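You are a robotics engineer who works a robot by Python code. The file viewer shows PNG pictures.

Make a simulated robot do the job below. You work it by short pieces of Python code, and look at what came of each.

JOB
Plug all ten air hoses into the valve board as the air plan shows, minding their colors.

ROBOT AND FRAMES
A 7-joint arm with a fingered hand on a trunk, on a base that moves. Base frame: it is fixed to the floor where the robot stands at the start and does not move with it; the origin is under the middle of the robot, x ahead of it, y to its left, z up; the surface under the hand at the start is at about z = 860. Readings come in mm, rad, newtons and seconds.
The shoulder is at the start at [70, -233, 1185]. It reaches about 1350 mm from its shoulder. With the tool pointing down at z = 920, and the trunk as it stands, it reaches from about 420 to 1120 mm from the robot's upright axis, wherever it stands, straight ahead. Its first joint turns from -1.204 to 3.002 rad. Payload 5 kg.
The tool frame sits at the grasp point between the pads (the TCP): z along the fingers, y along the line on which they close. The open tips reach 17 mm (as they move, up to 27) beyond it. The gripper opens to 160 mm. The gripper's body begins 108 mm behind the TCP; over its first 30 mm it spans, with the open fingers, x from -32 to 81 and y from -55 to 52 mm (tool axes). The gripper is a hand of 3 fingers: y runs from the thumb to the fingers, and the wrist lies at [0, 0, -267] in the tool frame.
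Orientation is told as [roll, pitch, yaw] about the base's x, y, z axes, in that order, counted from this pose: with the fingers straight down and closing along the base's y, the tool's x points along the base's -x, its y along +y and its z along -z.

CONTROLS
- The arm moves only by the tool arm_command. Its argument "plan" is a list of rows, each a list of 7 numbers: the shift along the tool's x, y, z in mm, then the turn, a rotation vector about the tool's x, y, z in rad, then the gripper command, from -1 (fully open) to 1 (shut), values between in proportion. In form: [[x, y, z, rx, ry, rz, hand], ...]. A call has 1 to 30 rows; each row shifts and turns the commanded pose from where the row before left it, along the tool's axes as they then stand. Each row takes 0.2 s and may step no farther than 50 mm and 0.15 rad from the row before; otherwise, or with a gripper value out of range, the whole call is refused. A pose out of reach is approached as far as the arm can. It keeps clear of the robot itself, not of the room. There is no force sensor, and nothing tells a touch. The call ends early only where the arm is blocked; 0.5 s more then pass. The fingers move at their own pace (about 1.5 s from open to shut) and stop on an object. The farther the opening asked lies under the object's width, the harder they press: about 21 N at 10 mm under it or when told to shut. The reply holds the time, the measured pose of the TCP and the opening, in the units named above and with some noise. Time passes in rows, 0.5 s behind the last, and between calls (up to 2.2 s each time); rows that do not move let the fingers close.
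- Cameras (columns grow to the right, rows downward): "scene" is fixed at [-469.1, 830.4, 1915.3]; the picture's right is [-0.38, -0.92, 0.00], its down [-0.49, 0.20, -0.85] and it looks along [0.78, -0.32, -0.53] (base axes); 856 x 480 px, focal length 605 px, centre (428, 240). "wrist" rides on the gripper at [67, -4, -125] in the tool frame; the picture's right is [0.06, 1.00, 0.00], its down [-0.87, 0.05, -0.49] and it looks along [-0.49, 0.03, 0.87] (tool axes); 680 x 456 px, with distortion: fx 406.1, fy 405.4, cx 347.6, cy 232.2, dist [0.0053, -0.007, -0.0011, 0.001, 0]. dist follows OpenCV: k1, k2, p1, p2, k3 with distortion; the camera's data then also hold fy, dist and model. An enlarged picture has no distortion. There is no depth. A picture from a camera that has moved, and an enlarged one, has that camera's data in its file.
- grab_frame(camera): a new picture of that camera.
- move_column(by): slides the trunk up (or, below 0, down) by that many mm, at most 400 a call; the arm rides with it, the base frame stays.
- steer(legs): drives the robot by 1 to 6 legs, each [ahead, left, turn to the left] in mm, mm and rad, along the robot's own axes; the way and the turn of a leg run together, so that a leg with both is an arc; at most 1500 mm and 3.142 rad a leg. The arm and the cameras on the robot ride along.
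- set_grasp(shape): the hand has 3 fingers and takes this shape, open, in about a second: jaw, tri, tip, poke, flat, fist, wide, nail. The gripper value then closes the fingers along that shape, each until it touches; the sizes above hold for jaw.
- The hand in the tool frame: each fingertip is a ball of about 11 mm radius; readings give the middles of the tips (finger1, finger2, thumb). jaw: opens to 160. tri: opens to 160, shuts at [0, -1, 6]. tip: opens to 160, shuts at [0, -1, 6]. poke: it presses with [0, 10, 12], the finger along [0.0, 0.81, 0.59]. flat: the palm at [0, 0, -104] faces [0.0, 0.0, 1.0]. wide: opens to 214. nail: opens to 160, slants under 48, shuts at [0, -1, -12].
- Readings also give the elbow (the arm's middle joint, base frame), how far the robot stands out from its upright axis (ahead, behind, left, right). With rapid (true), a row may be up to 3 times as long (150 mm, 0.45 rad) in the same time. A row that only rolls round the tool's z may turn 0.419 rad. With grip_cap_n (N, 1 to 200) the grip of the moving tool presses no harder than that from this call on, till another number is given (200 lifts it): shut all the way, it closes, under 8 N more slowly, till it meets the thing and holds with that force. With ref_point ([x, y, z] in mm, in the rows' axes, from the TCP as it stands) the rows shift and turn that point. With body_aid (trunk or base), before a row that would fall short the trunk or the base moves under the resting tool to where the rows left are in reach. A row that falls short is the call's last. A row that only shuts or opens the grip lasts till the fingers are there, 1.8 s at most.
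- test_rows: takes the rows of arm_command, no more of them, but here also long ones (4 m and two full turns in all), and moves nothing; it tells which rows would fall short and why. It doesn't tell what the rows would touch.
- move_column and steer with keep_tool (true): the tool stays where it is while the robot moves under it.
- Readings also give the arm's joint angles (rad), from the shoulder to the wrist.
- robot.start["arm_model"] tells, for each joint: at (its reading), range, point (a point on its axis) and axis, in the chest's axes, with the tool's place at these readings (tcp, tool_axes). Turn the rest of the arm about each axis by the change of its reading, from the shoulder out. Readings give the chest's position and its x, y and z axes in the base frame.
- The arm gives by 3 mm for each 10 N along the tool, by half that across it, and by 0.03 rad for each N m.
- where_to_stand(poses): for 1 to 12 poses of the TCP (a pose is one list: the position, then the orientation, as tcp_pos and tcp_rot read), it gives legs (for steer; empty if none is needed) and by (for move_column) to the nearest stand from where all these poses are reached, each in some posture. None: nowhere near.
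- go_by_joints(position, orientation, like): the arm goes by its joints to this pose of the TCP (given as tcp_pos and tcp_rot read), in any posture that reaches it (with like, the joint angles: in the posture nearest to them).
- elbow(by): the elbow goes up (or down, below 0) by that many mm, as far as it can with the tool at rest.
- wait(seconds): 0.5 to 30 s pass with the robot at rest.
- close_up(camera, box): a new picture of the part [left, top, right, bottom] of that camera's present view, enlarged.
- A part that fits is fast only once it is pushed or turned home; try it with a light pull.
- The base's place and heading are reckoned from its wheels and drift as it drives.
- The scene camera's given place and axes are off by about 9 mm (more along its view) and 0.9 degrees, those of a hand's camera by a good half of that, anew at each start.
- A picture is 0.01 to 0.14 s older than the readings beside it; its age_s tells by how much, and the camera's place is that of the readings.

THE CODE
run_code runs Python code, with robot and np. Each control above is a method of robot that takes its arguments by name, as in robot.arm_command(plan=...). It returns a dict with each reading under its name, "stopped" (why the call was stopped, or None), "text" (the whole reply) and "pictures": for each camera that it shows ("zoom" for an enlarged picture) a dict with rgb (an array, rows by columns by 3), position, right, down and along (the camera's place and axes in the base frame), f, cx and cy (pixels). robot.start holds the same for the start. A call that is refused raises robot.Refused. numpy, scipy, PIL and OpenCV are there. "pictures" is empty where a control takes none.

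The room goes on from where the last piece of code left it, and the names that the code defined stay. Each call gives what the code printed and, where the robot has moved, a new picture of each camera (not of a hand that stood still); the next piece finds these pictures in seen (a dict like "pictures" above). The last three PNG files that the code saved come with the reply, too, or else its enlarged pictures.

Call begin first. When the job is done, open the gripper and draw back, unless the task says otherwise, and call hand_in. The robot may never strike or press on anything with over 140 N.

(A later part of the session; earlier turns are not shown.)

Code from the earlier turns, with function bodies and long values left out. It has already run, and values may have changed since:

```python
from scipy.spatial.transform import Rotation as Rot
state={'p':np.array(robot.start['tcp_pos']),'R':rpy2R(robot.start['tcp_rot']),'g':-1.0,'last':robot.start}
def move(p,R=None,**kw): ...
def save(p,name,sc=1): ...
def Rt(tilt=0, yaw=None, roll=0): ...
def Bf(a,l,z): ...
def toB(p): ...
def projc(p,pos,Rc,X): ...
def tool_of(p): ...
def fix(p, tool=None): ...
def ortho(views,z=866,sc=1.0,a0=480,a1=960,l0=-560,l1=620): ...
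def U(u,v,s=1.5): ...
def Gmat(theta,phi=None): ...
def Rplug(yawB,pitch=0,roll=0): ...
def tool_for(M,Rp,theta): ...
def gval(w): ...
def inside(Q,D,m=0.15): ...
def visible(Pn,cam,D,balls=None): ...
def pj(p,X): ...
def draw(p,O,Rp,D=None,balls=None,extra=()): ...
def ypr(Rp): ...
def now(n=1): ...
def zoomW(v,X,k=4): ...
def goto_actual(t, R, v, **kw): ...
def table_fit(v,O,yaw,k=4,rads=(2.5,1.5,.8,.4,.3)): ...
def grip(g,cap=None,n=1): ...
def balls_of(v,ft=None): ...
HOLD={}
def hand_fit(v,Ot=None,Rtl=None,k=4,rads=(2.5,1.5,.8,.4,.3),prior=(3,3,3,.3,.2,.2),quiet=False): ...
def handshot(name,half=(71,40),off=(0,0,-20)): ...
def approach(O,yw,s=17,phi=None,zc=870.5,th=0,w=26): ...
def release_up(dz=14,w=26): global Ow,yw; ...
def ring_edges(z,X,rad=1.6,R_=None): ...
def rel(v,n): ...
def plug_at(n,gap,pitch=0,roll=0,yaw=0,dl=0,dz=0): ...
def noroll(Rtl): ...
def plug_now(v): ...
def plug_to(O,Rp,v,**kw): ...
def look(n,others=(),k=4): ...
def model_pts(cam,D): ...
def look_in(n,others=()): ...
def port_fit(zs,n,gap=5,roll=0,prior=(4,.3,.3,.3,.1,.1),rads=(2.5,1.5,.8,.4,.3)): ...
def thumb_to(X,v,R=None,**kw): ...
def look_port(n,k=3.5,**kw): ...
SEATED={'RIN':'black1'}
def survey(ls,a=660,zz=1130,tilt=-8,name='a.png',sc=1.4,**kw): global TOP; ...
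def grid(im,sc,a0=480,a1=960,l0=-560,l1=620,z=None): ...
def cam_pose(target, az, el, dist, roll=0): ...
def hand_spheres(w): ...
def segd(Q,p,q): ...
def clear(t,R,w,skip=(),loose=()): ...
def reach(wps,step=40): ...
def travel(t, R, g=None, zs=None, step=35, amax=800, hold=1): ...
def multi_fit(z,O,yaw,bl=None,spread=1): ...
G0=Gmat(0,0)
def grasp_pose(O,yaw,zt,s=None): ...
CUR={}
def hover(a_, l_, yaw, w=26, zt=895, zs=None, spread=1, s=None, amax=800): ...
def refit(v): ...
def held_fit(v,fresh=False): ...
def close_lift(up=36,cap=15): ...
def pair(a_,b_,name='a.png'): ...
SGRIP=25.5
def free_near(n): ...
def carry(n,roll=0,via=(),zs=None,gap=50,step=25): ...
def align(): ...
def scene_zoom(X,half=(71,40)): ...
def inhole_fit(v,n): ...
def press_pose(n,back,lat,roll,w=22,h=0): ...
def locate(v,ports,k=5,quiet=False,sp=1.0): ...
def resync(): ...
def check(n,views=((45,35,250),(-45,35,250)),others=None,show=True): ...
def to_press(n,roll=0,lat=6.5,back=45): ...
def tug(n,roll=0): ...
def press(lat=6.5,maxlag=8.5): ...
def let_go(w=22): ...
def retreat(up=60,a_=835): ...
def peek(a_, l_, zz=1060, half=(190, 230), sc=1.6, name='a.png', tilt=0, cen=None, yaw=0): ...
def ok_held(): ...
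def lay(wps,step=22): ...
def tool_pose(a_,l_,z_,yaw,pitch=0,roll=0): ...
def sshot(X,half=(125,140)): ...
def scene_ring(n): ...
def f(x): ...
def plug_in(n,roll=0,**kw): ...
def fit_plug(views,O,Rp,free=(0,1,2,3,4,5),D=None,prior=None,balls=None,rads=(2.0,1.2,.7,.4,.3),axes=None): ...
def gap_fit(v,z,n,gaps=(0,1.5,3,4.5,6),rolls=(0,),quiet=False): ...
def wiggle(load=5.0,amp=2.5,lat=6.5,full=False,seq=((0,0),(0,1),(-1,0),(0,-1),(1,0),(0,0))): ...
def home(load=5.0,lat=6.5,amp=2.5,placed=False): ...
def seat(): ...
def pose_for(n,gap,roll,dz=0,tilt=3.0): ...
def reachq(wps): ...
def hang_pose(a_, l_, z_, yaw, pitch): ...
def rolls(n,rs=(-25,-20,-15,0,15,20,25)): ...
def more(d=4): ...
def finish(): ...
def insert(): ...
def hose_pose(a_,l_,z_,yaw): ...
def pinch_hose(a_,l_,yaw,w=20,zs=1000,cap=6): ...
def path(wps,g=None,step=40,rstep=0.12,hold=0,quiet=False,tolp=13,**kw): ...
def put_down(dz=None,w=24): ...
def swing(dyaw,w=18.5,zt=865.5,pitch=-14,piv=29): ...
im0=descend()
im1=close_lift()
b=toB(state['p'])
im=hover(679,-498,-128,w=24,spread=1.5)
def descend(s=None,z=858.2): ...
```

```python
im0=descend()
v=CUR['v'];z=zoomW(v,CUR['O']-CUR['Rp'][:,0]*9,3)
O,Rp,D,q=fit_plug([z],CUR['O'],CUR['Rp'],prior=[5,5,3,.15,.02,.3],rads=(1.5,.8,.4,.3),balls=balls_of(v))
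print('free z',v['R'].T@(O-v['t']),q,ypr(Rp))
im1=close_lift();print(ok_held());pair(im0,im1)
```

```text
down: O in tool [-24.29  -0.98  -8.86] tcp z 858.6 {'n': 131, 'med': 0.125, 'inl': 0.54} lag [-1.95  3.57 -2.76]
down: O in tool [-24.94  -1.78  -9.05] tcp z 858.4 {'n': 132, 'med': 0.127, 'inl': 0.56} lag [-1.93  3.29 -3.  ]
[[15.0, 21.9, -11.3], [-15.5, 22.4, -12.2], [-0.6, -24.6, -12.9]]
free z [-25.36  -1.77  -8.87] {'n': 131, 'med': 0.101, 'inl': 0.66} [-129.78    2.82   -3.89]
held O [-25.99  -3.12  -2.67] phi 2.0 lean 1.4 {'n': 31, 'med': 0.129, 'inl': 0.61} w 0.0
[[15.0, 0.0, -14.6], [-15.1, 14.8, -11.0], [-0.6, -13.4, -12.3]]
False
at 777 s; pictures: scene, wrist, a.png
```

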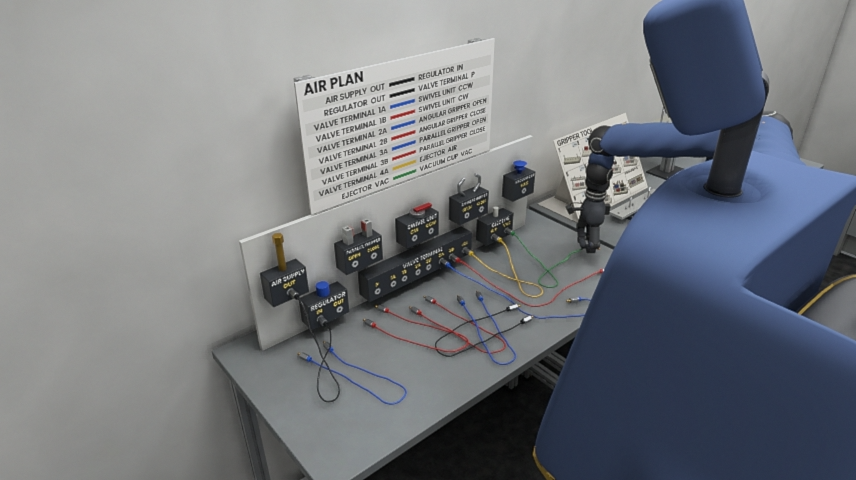

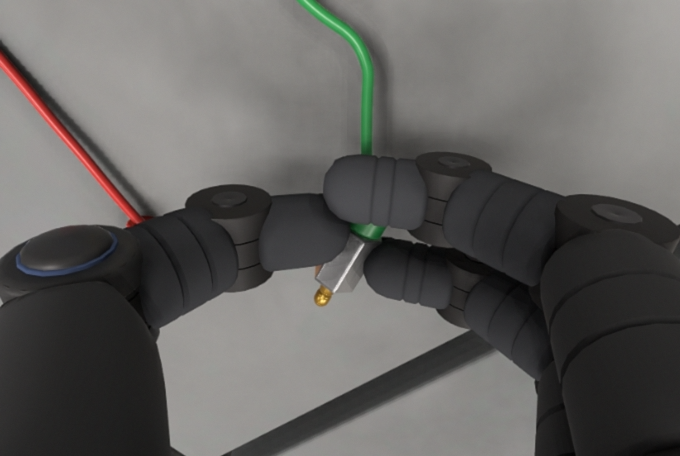

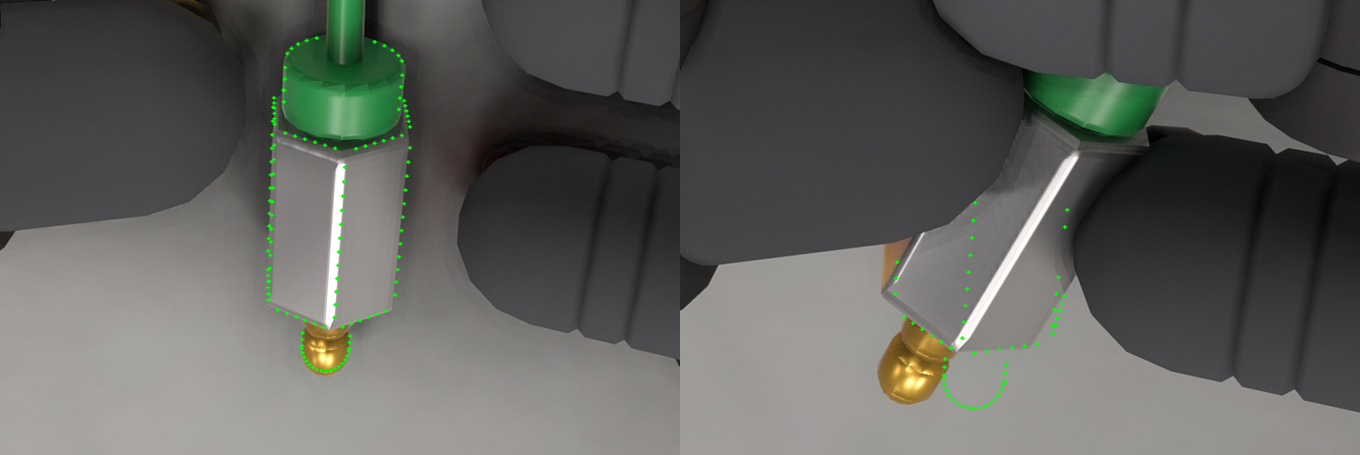

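```python
GP=[0.]
def grasp_pose(O,yaw,zt,s=None):
    s=SGRIP if s is None else s
    R=Rplug(yaw,GP[0])@G0.T;t=O-Rplug(yaw)@G0.T@np.array([-s,-1.0,0]);t[2]=zt;return t,R
b=toB(state['p']);path([hose_pose(b[0],b[1],880,-104)],step=8,quiet=True);put_down()
GP[0]=2.5
im=hover(684,-500,-126,w=22,spread=1.5)
im0=descend()
for i in range(3):
    move(state['p']-[0,0,1.],hold=2,quiet=True);v=now();im0=refit(v);print(toB(v['t']),toB(state['p']-v['t']),v['R'].T@(CUR['O']-v['t']),CUR['q'],state['last']['fingertips'])
save(im0,'a.png')
```

```text
clear at grasp {'blocks': 158.2}
plug [ 689.62 -500.07  867.4 ] [-125.52   -0.03   -3.2 ] {'n': 133, 'med': 0.105, 'inl': 0.61}
down: O in tool [-25.57  -0.65  -7.68] tcp z 858.6 {'n': 131, 'med': 0.105, 'inl': 0.55} lag [-2.77  2.73 -2.99]
[[14.9, 21.1, -11.9], [-14.9, 20.6, -11.6], [-0.3, -23.1, -13.2]]
[ 706.63 -480.03  858.34] [-3.13  2.95 -3.69] [-25.57  -1.09  -7.99] {'n': 130, 'med': 0.112, 'inl': 0.55} [[14.9, 21.1, -11.9], [-14.9, 20.6, -11.6], [-0.3, -23.1, -13.2]]
[ 706.16 -479.89  858.44] [-2.67  2.8  -4.79] [-25.6   -1.5   -7.94] {'n': 132, 'med': 0.107, 'inl': 0.57} [[15.5, 19.9, -11.4], [-14.9, 20.6, -11.6], [-0.3, -23.1, -13.2]]
[ 705.77 -479.38  858.74] [-2.28  2.29 -6.1 ] [-25.8   -1.25  -7.69] {'n': 130, 'med': 0.119, 'inl': 0.57} [[15.4, 21.5, -12.3], [-14.9, 20.6, -11.6], [-0.3, -23.1, -13.2]]
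at 789 s; pictures: scene, wrist, a.png
```

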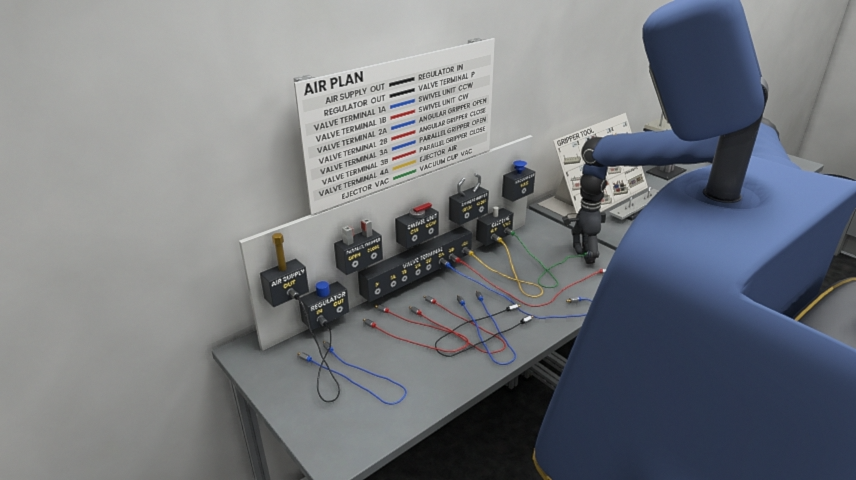

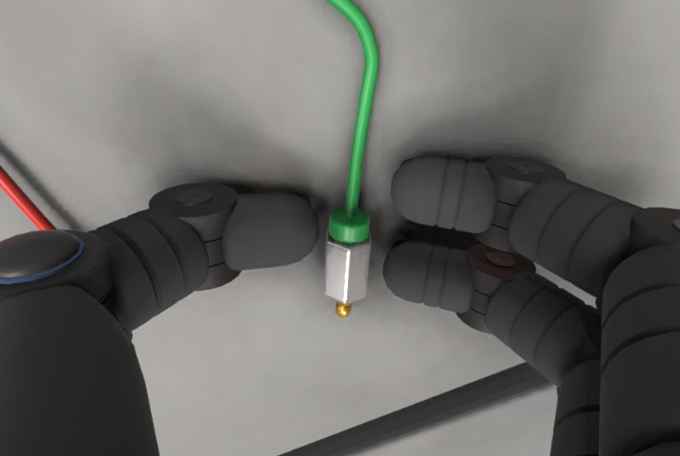

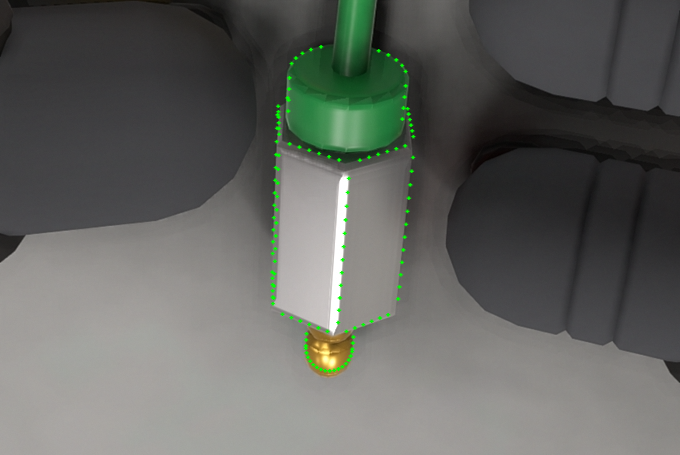

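```python
move(state['p']+[0,0,1.5],hold=1,quiet=True)
im1=close_lift();print(ok_held());pair(im0,im1)
```

```text
held O [-26.44  -2.47  -3.11] phi 11.4 lean 2.8 {'n': 79, 'med': 0.061, 'inl': 0.76} w 0.2
[[15.5, -1.3, -13.8], [-14.7, 15.1, -10.7], [0.3, -14.4, -13.9]]
True
at 793 s; pictures: scene, wrist, a.png
```

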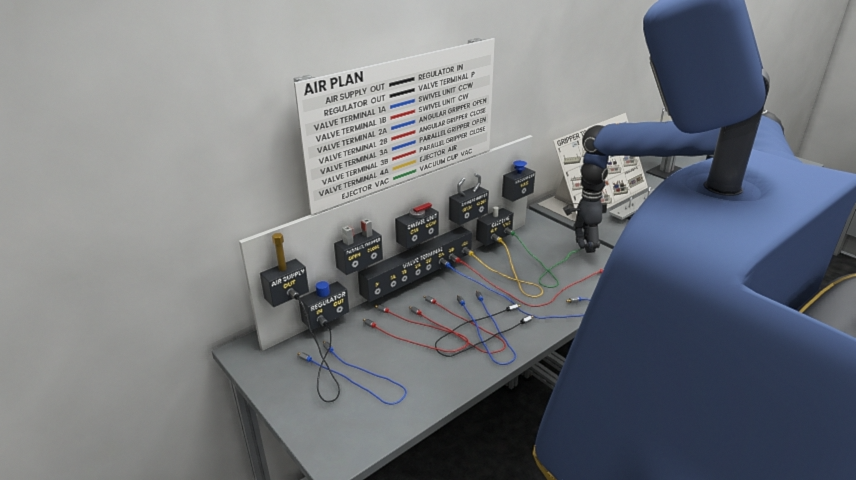

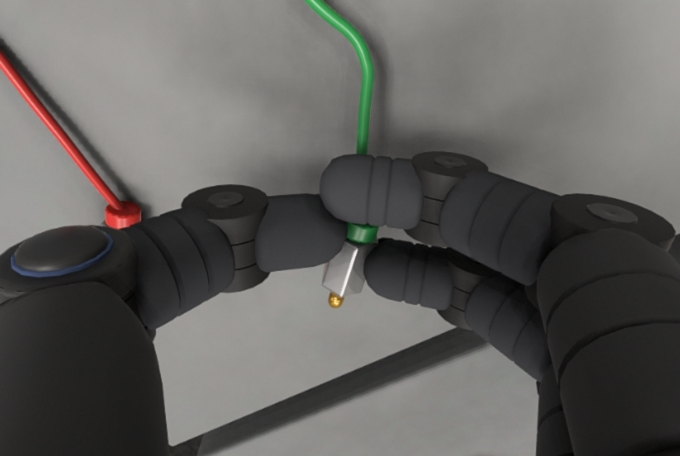

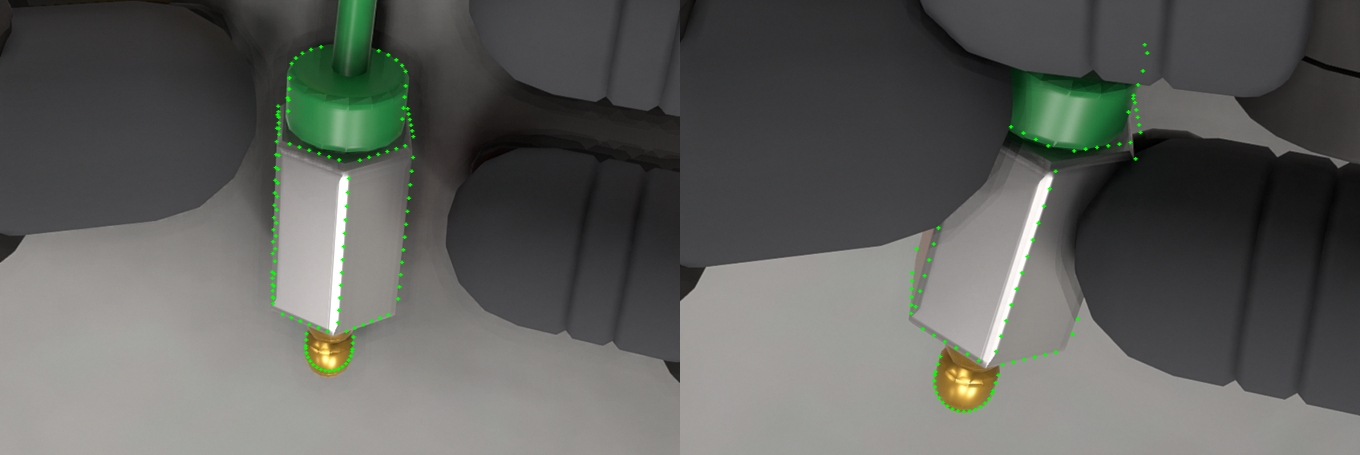

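```python
path([tool_pose(700,-470,960,-90),tool_pose(740,-440,1020,-40),tool_pose(780,-410,1050,0)],step=25,rstep=.1,hold=2,quiet=True)
im=held_fit(now(),True);save(im,'a.png')
rolls('VAC',(-40,-30,-20,-10,0,10,20,30))
```

```text
held O [-26.12  -2.71  -3.29] phi 12.3 lean 3.7 {'n': 80, 'med': 0.049, 'inl': 0.82} w 0.2
-40 {'blocks': 10.0} {'blocks': 9.2} {'blocks': 26.0}
-30 {'blocks': 9.5} {'blocks': 8.5} {'blocks': 26.0}
-20 {'blocks': 9.0} {'blocks': 8.2} {'blocks': 26.0}
-10 {'blocks': 8.3} {'blocks': 7.4} {'blocks': 26.0}
0 {'blocks': 9.3} {'blocks': 9.2} {'blocks': 26.0}
10 {'blocks': 10.4} {'blocks': 9.9} {'blocks': 26.0}
20 {'blocks': 10.7} {'blocks': 10.2} {'blocks': 26.0}
30 {'blocks': 10.8} {'blocks': 10.2} {'blocks': 26.0}
at 798 s; pictures: scene, wrist, a.png
```

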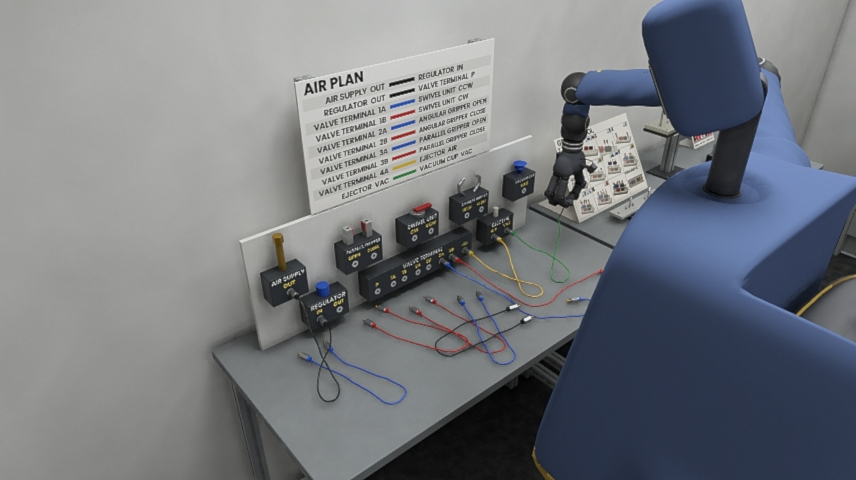

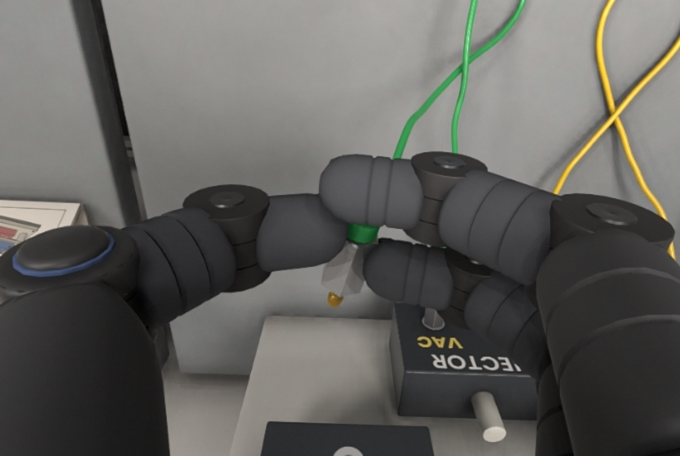

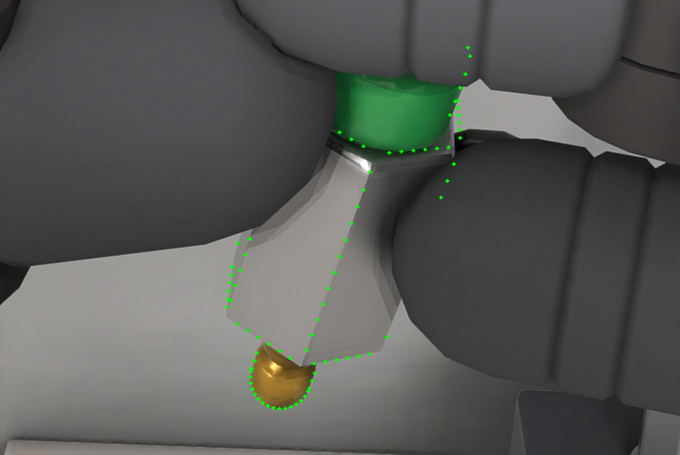

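```python
def held_fit(v,fresh=False):
    z=zoomW(v,v['t']+v['R']@np.array([-17,0,-4.]),4);bl=balls_of(v)
    starts=[(HOLD['O'],HOLD['R'])]
    if fresh:
        x0=HOLD['O'][0]
        if HOLD['O'][2]<-6.5: starts=[]
        for ox,oy,ph,ro in ((0,-2,5,0),(0,0,0,0),(0,-2.5,12,0),(0,-5.5,22,0),(0,2,-4,0),(2.5,0,0,0),(0,0,0,25),(0,0,0,-25),(-2.5,0,0,0),(2,-6,27,0),(0,-4,17,15),(0,-4,17,-15)):
            starts.append((np.array([x0+ox,oy,-3.6]),Gmat(1,np.radians(ph))@Rot.from_euler('x',ro,degrees=True).as_matrix()))
    best=None
    for Ot,Rtl in starts:
        O,Rp,D,q=fit_plug([z],v['t']+v['R']@Ot,v['R']@Rtl,prior=(2,2,.5,.3,.03,.1),balls=bl,rads=(2.5,1.5,.8,.4,.3) if fresh else (1.5,.8,.4,.3))
        sc=q['n']*q['inl']
        if best is None or sc>best[0]: best=(sc,O,Rp,q)
        if q['inl']>.85 and q['n']>62: break
    _,O,Rp,q=best;Ot=v['R'].T@(O-v['t']);Rtl=v['R'].T@Rp;u=Rtl[:,0]
    HOLD.update(O=Ot,R=Rtl,q=q)
    print('held O',Ot,'phi %.1f lean %.1f'%(np.degrees(np.arctan2(-u[1],-u[0])),np.degrees(np.arcsin(u[2]))),q,'w',state['last']['width'])
    return draw(z,O,Rp,balls=bl)
plug_in('VAC',roll=0)
```

```text
clear at detent {'blocks': 9.3} open {'blocks': 9.2}
locate [('VAC', 90)] d [0.49 0.33 0.67] [-0.03  0.15  0.01] res 0.020
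held O [-26.74  -2.79  -2.63] phi 12.5 lean 4.3 {'n': 81, 'med': 0.049, 'inl': 0.81} w 0.2
  tip-port [-44.99  -0.33  12.7 ] ypr [-0.12 -1.12 -0.45] tool tilt 3.1
held O [-26.89  -2.84  -2.49] phi 12.9 lean 4.0 {'n': 80, 'med': 0.042, 'inl': 0.78} w 0.2
  tip-port [-10.01   0.37  -0.62] ypr [-0.49  0.45  0.28] tool tilt 4.4
held O [-26.76  -2.84  -2.44] phi 12.6 lean 4.9 {'n': 81, 'med': 0.053, 'inl': 0.81} w 0.2
  tip-port [-4.59  0.02 -0.35] ypr [ 0.41 -0.82 -0.15] tool tilt 4.1
  hex front [-9.35 -0.21  1.05] slid 0.1 {'n': 58, 'med': 0.061, 'inl': 0.76} lag [-3.31 -0.04 -1.31]
  hex front [-5.66  0.28  0.46] slid 0.8 {'n': 59, 'med': 0.055, 'inl': 0.71} lag [-3.16 -0.77 -0.7 ]
VAC hex front [-5.46 -0.36  0.  ] ypr [ 0.82  2.39 -2.14] {'n': 109, 'med': 0.087, 'inl': 0.78}
before: gap 5.9 ball [-46.57   7.45   0.14]
  ball back/lag 41.4/3.9 37.7/2.3 end 36.8/4.7
VAC hex front [0.51 0.03 0.  ] ypr [ 0.5   3.04 -3.86] {'n': 109, 'med': 0.077, 'inl': 0.73}
-0.51
at 816 s; pictures: scene, wrist, a.png
```

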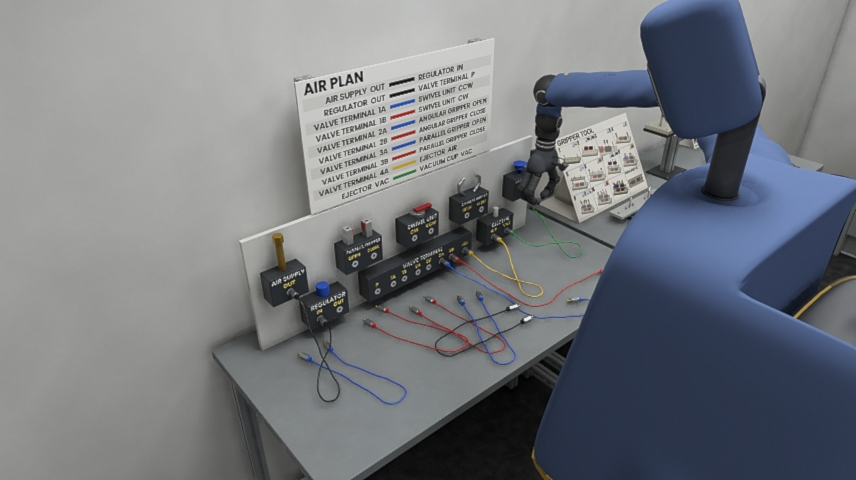

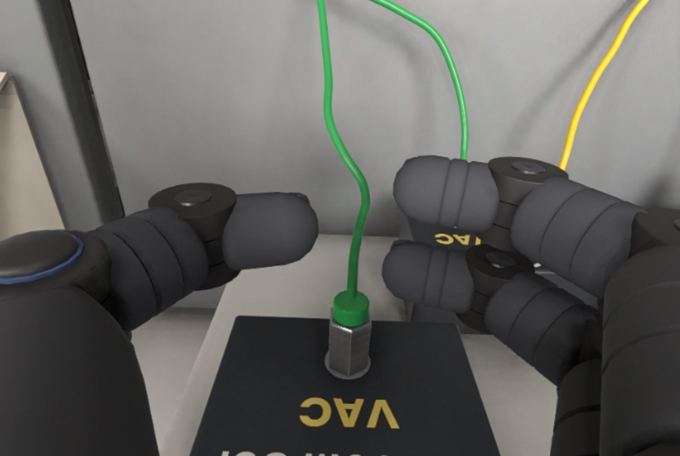

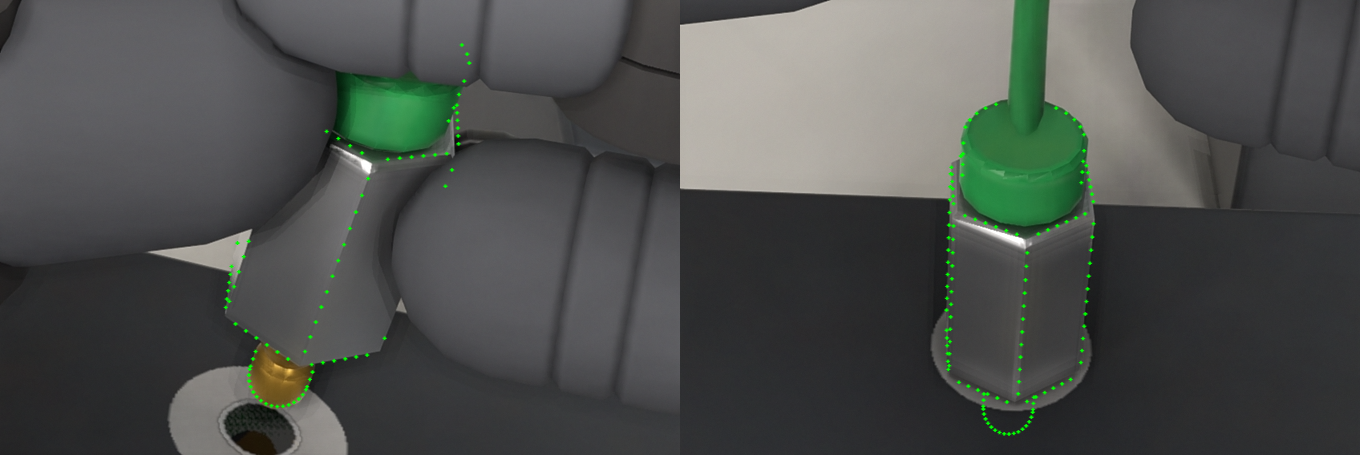

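```python
SEATED['VAC']=0.3
retreat(up=40,a_=800)
GP[0]=1.0
im=hover(887,245,20,w=22,zs=1100,amax=760);save(im,'a.png')
print(clear(*grasp_pose(CUR['O'],CUR['yaw'],858),22,loose=[((910,182,867),(888,175,867))]))
```

```text
clear at grasp {'blocks': 10.2}
plug [884.26 246.12 867.4 ] [11.93 -0.03 -0.1 ] {'n': 133, 'med': 0.088, 'inl': 0.65}
{'blocks': 13.7, 'loose0': 9.1}
at 824 s; pictures: scene, wrist, a.png
```

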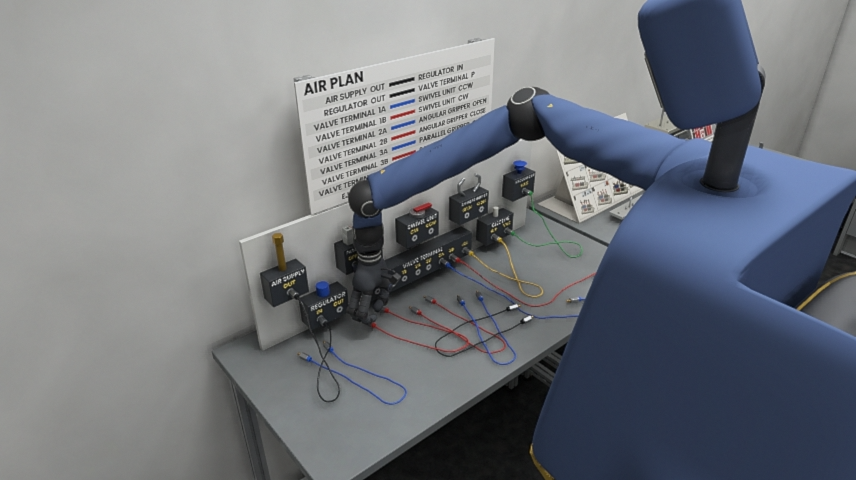

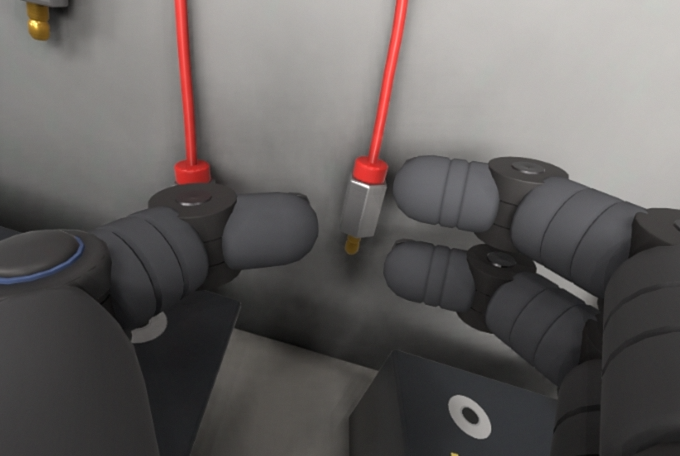

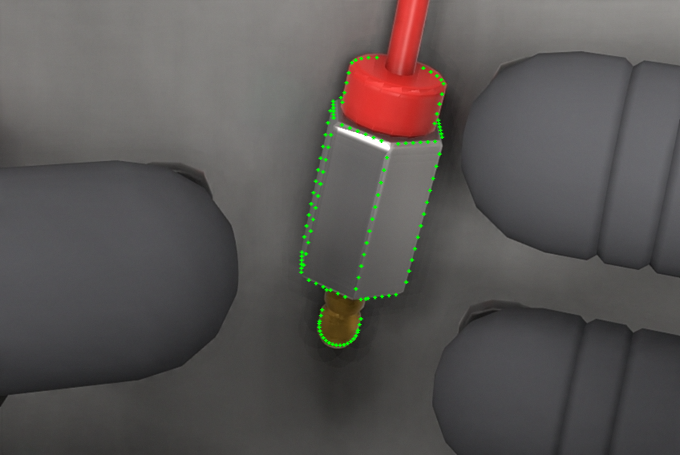

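```python
im0=descend();im1=close_lift();print(ok_held());pair(im0,im1)
wps=[tool_pose(800,220,930,12),hang_pose(700,150,1100,10,10),hang_pose(690,110,1200,5,20),hang_pose(700,100,1350,0,30),hang_pose(700,100,1550,0,35)]
print(reachq(wps))
```

```text
down: O in tool [-25.18   0.12  -8.37] tcp z 858.5 {'n': 130, 'med': 0.07, 'inl': 0.71} lag [-4.81 -0.01  0.57]
[[14.9, 20.8, -11.9], [-14.4, 22.0, -12.2], [0.1, -23.6, -13.0]]
held O [-27.11   0.24  -3.36] phi 1.1 lean 0.8 {'n': 72, 'med': 0.066, 'inl': 0.72} w 1.5
[[14.3, 4.6, -12.3], [-15.5, 13.9, -11.5], [0.4, -14.5, -14.3]]
True
every row is in reach
at 830 s; pictures: scene, wrist, a.png
```

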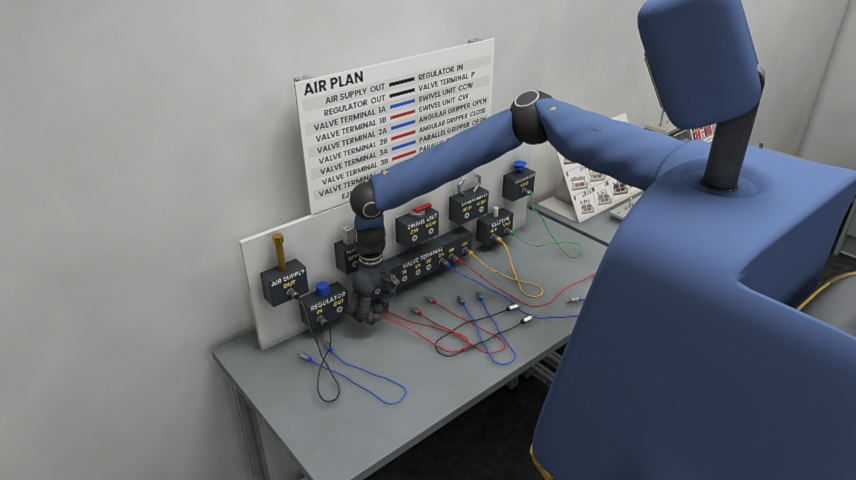

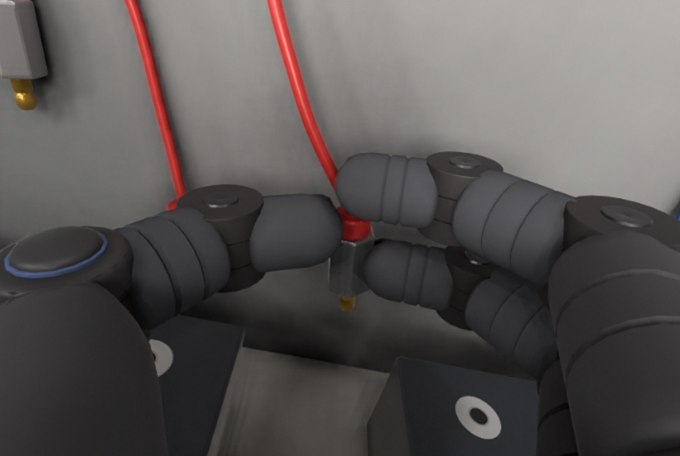

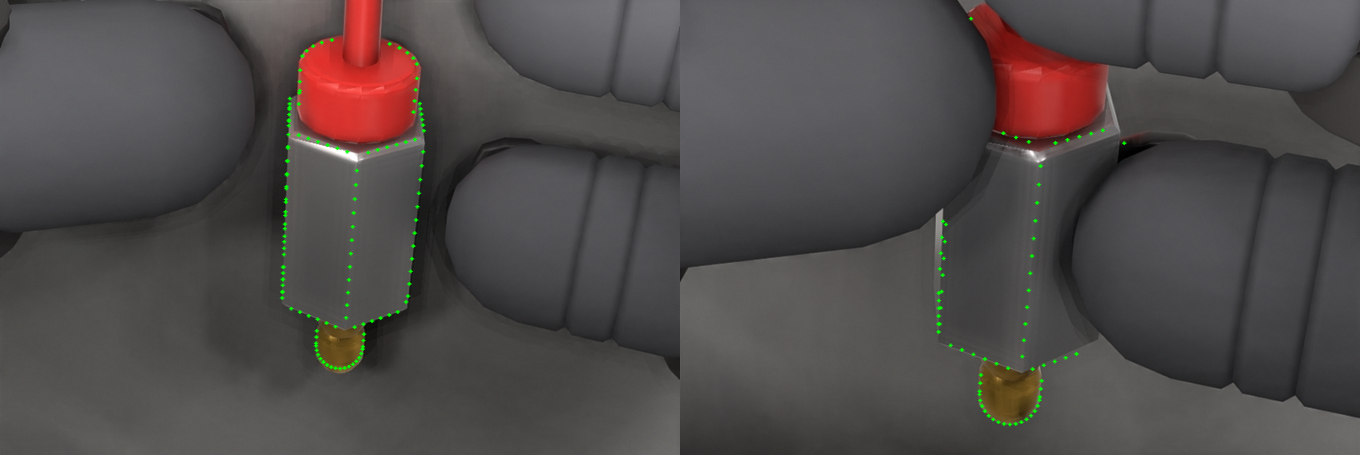

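```python
wps=[tool_pose(830,225,930,12),hang_pose(740,170,1100,10,10),hang_pose(770,150,1250,5,22),hang_pose(820,155,1370,0,32)]
print(reachq(wps+[hang_pose(835,165,1545,0,35)]))
path(wps,step=16,rstep=.1,hold=2)
a_=sshot(Bf(780,120,900),(100,70))
path([hang_pose(835,165,1470,0,35)],step=12,rstep=.1,hold=2)
pair(a_,sshot(Bf(780,120,900),(100,70)))
```

```text
every row is in reach
t 838.3 B [ 856.43  155.17 1355.4 ] w 0.4 err [ 7.1   0.17 -0.29] [-3.  9.  5.] q [2.197, 0.522, -1.958, 1.899, -1.223, -0.052, 1.354]
t 841.0 B [ 871.31  167.12 1454.7 ] w 0.4 err [7.3  2.12 0.19] [-7.  8. -2.] q [2.332, 0.473, -1.981, 1.819, -1.222, 0.049, 1.326]
at 841 s; pictures: scene, wrist, a.png
```

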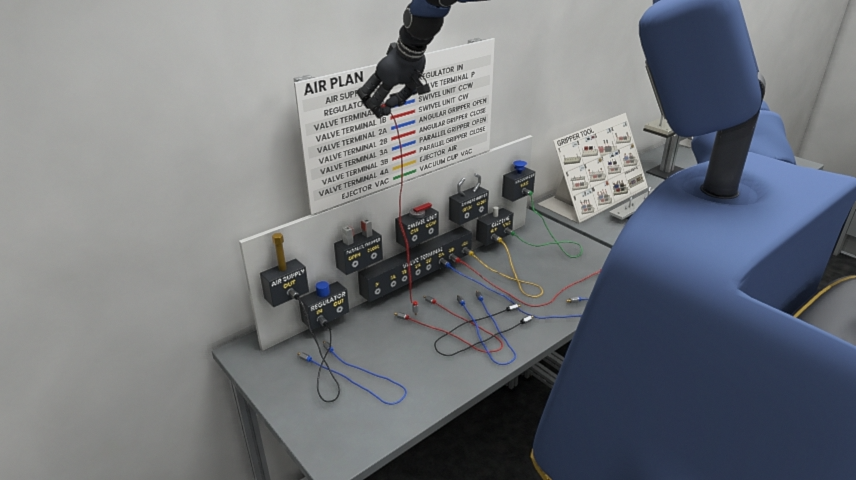

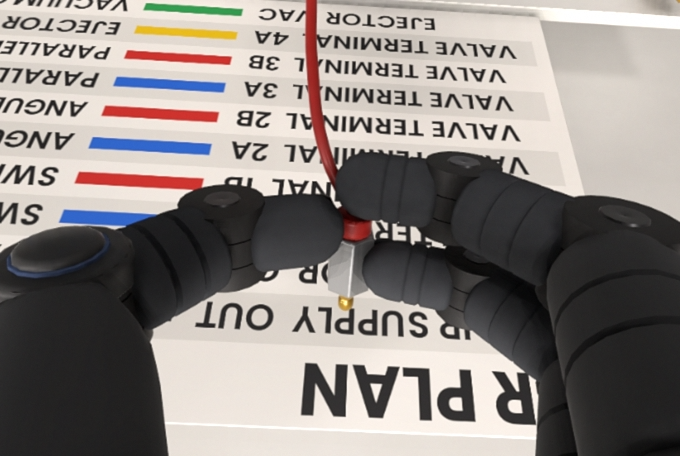

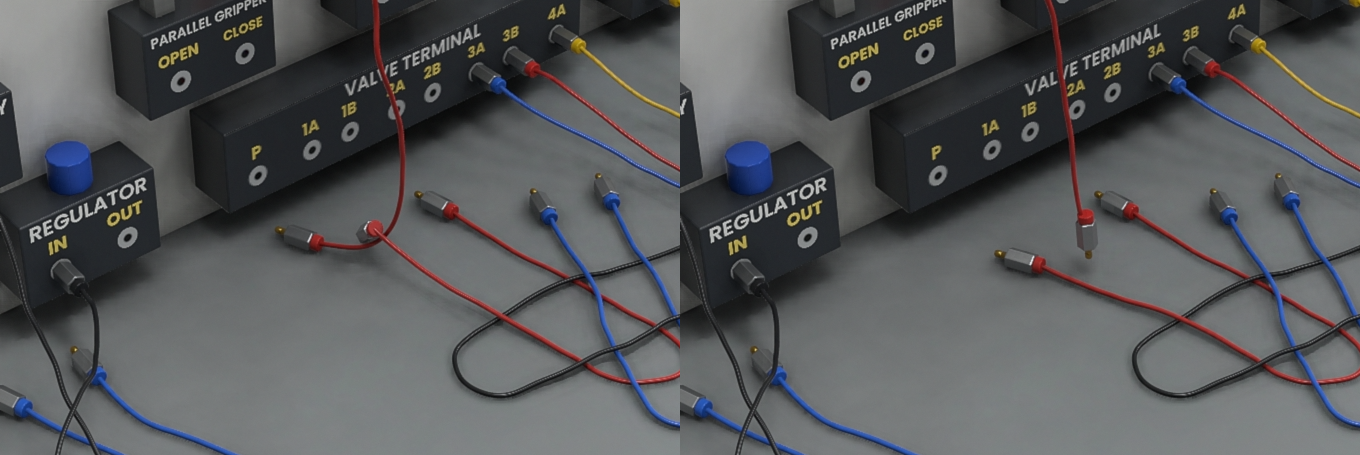

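```python
path([hang_pose(830,180,1500,0,35),hang_pose(845,305,1500,0,35)],step=14,hold=6,quiet=True)
wps=[hang_pose(845,308,1455,0,35),hang_pose(790,308,1440,0,35),hang_pose(700,308,1398,0,33),hang_pose(670,308,1330,0,30),hang_pose(600,300,1240,0,25),hang_pose(550,275,1175,0,20),hang_pose(555,225,1115,0,15),hang_pose(620,212,1045,0,8),hang_pose(680,225,970,5,0)]
print(reachq(wps))
path(wps[:3],step=12,rstep=.1,hold=1,quiet=True);a_=sshot(Bf(740,280,900),(100,70))
path(wps[3:],step=14,rstep=.1,hold=1,quiet=True)
pair(a_,sshot(Bf(700,280,900),(100,70)))
```

```text
every row is in reach
at 861 s; pictures: scene, wrist, a.png
```

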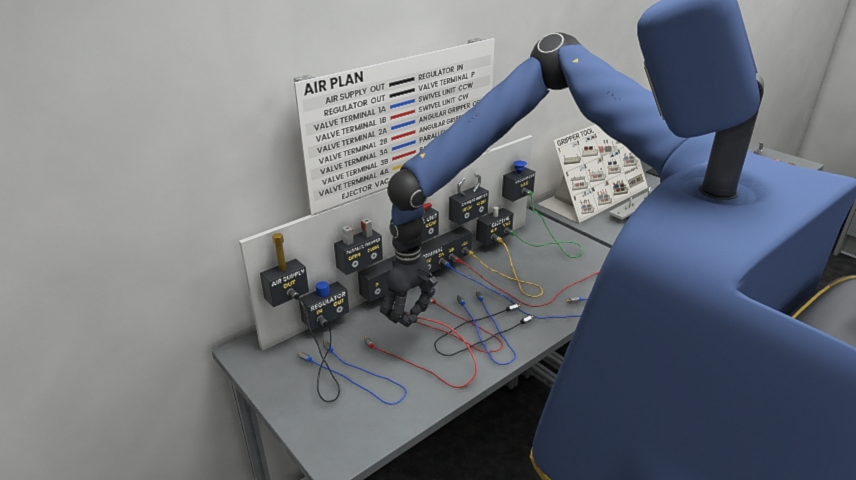

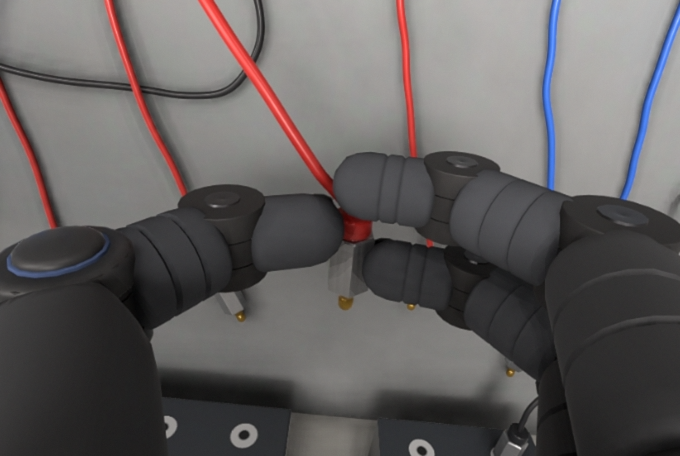

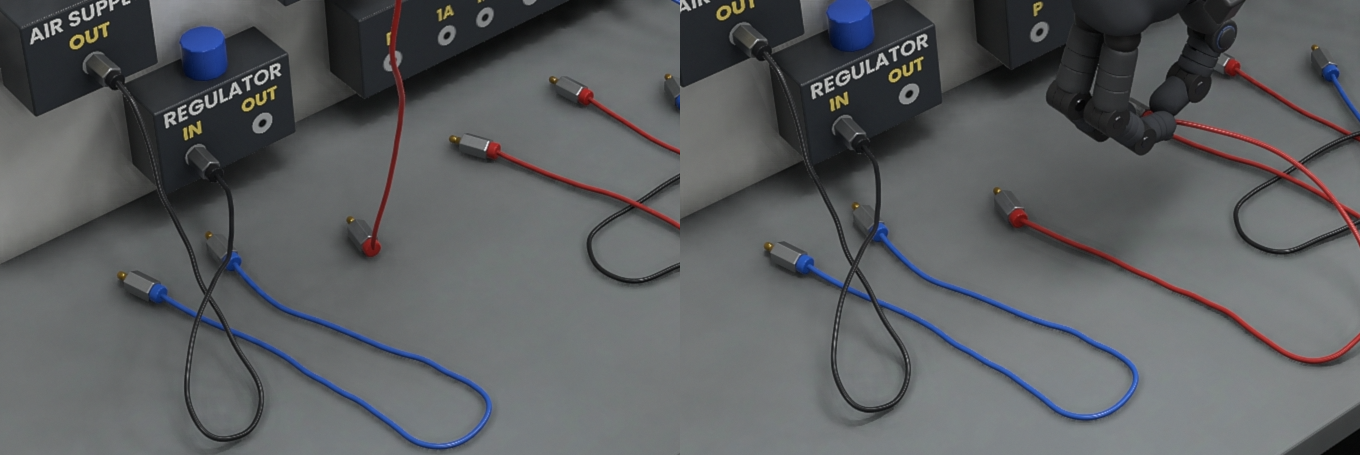

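```python
lay([(745,232,925,12),(758,236,885,15)],step=12)
move(Bf(700,200,1050),Rt(0),quiet=True)
survey([250,90,-70],a=620,zz=1130,a0=470,a1=960,l0=-330,l1=500,sc=1.7)
```

```text
at 877 s; pictures: scene, wrist, a.png
```

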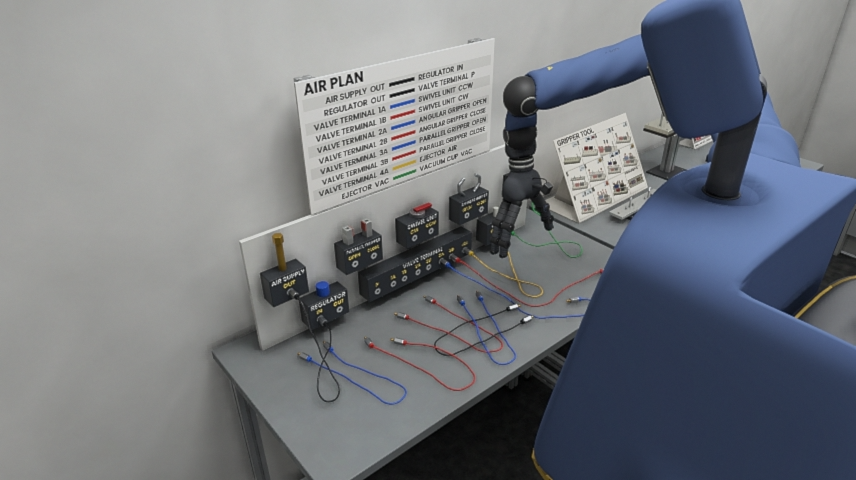

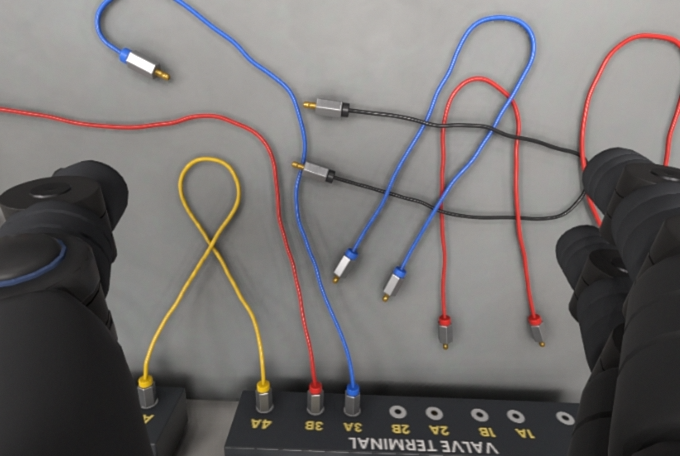

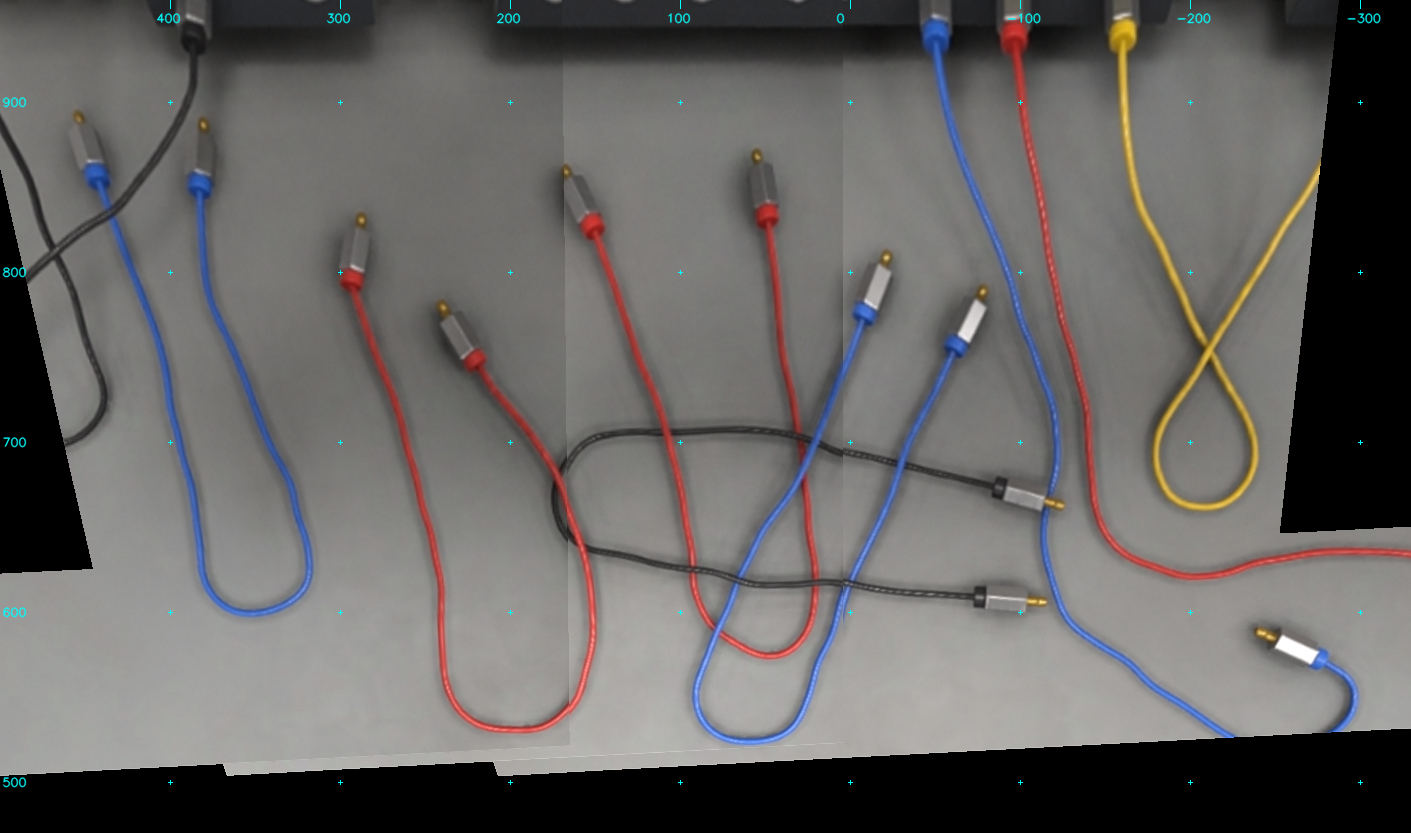

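```python
grip(gval(18.5),n=3)
im=hover(781,-75,-25,w=18.5,zs=1000);save(im,'a.png')
print(clear(*grasp_pose(CUR['O'],CUR['yaw'],858),18.5,loose=[((798,-18,867),(778,-9,867))]))
```

```text
grip w 18.8 [[15.3, 19.4, -11.7], [-15.8, 20.3, -12.0], [0.0, -22.8, -13.2]] [ 625.98  -72.08 1131.1 ]
clear at grasp {'blocks': 103.6}
plug [779.43 -73.6  867.4 ] [-26.25   0.01  -0.76] {'n': 133, 'med': 0.069, 'inl': 0.73}
{'blocks': 103.7, 'loose0': -6.9}
at 883 s; pictures: scene, wrist, a.png
```

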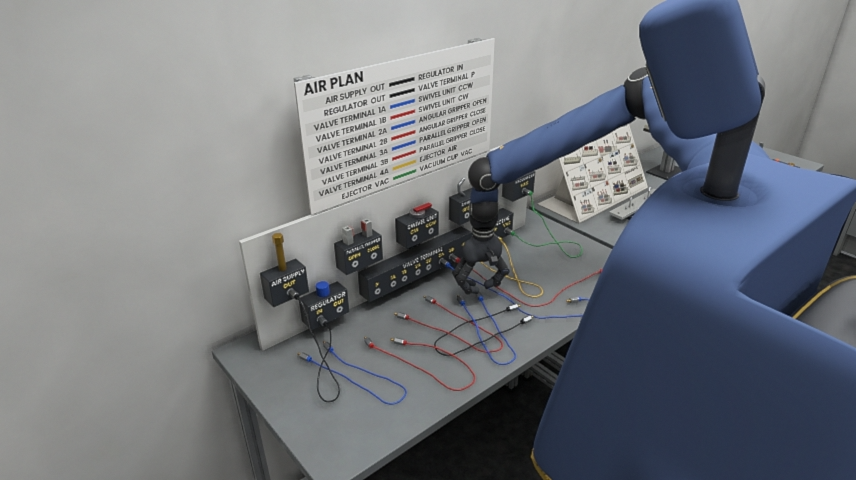

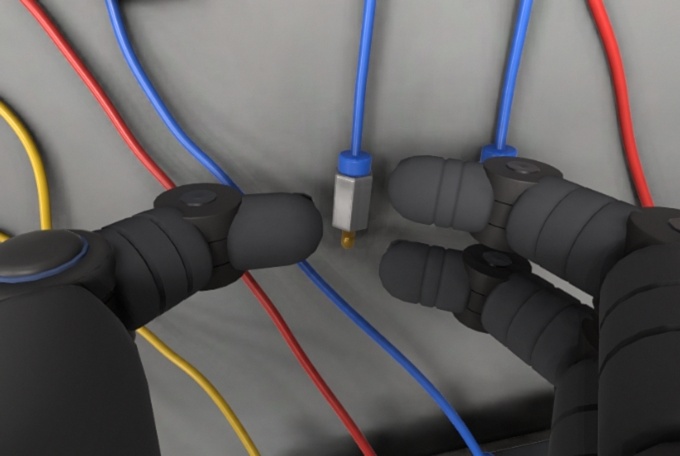

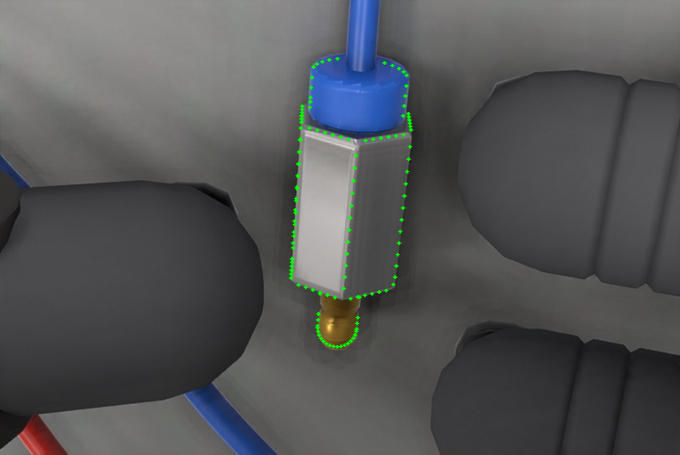

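```python
im=hover(799,-19,-22,w=20,s=16)
for z in (860,862,864,866): print(z,clear(*grasp_pose(CUR['O'],CUR['yaw'],z,16),20,loose=[((777,-72,867),(757,-62,867))]))
save(im,'a.png')
```

```text
clear at grasp {'blocks': 80.4}
plug [798.59 -18.42 867.4 ] [-21.01  -0.    -1.18] {'n': 133, 'med': 0.07, 'inl': 0.78}
860 {'blocks': 82.0, 'loose0': -3.4}
862 {'blocks': 82.0, 'loose0': -1.7}
864 {'blocks': 82.0, 'loose0': 0.1}
866 {'blocks': 82.0, 'loose0': 1.8}
at 885 s; pictures: scene, wrist, a.png
```

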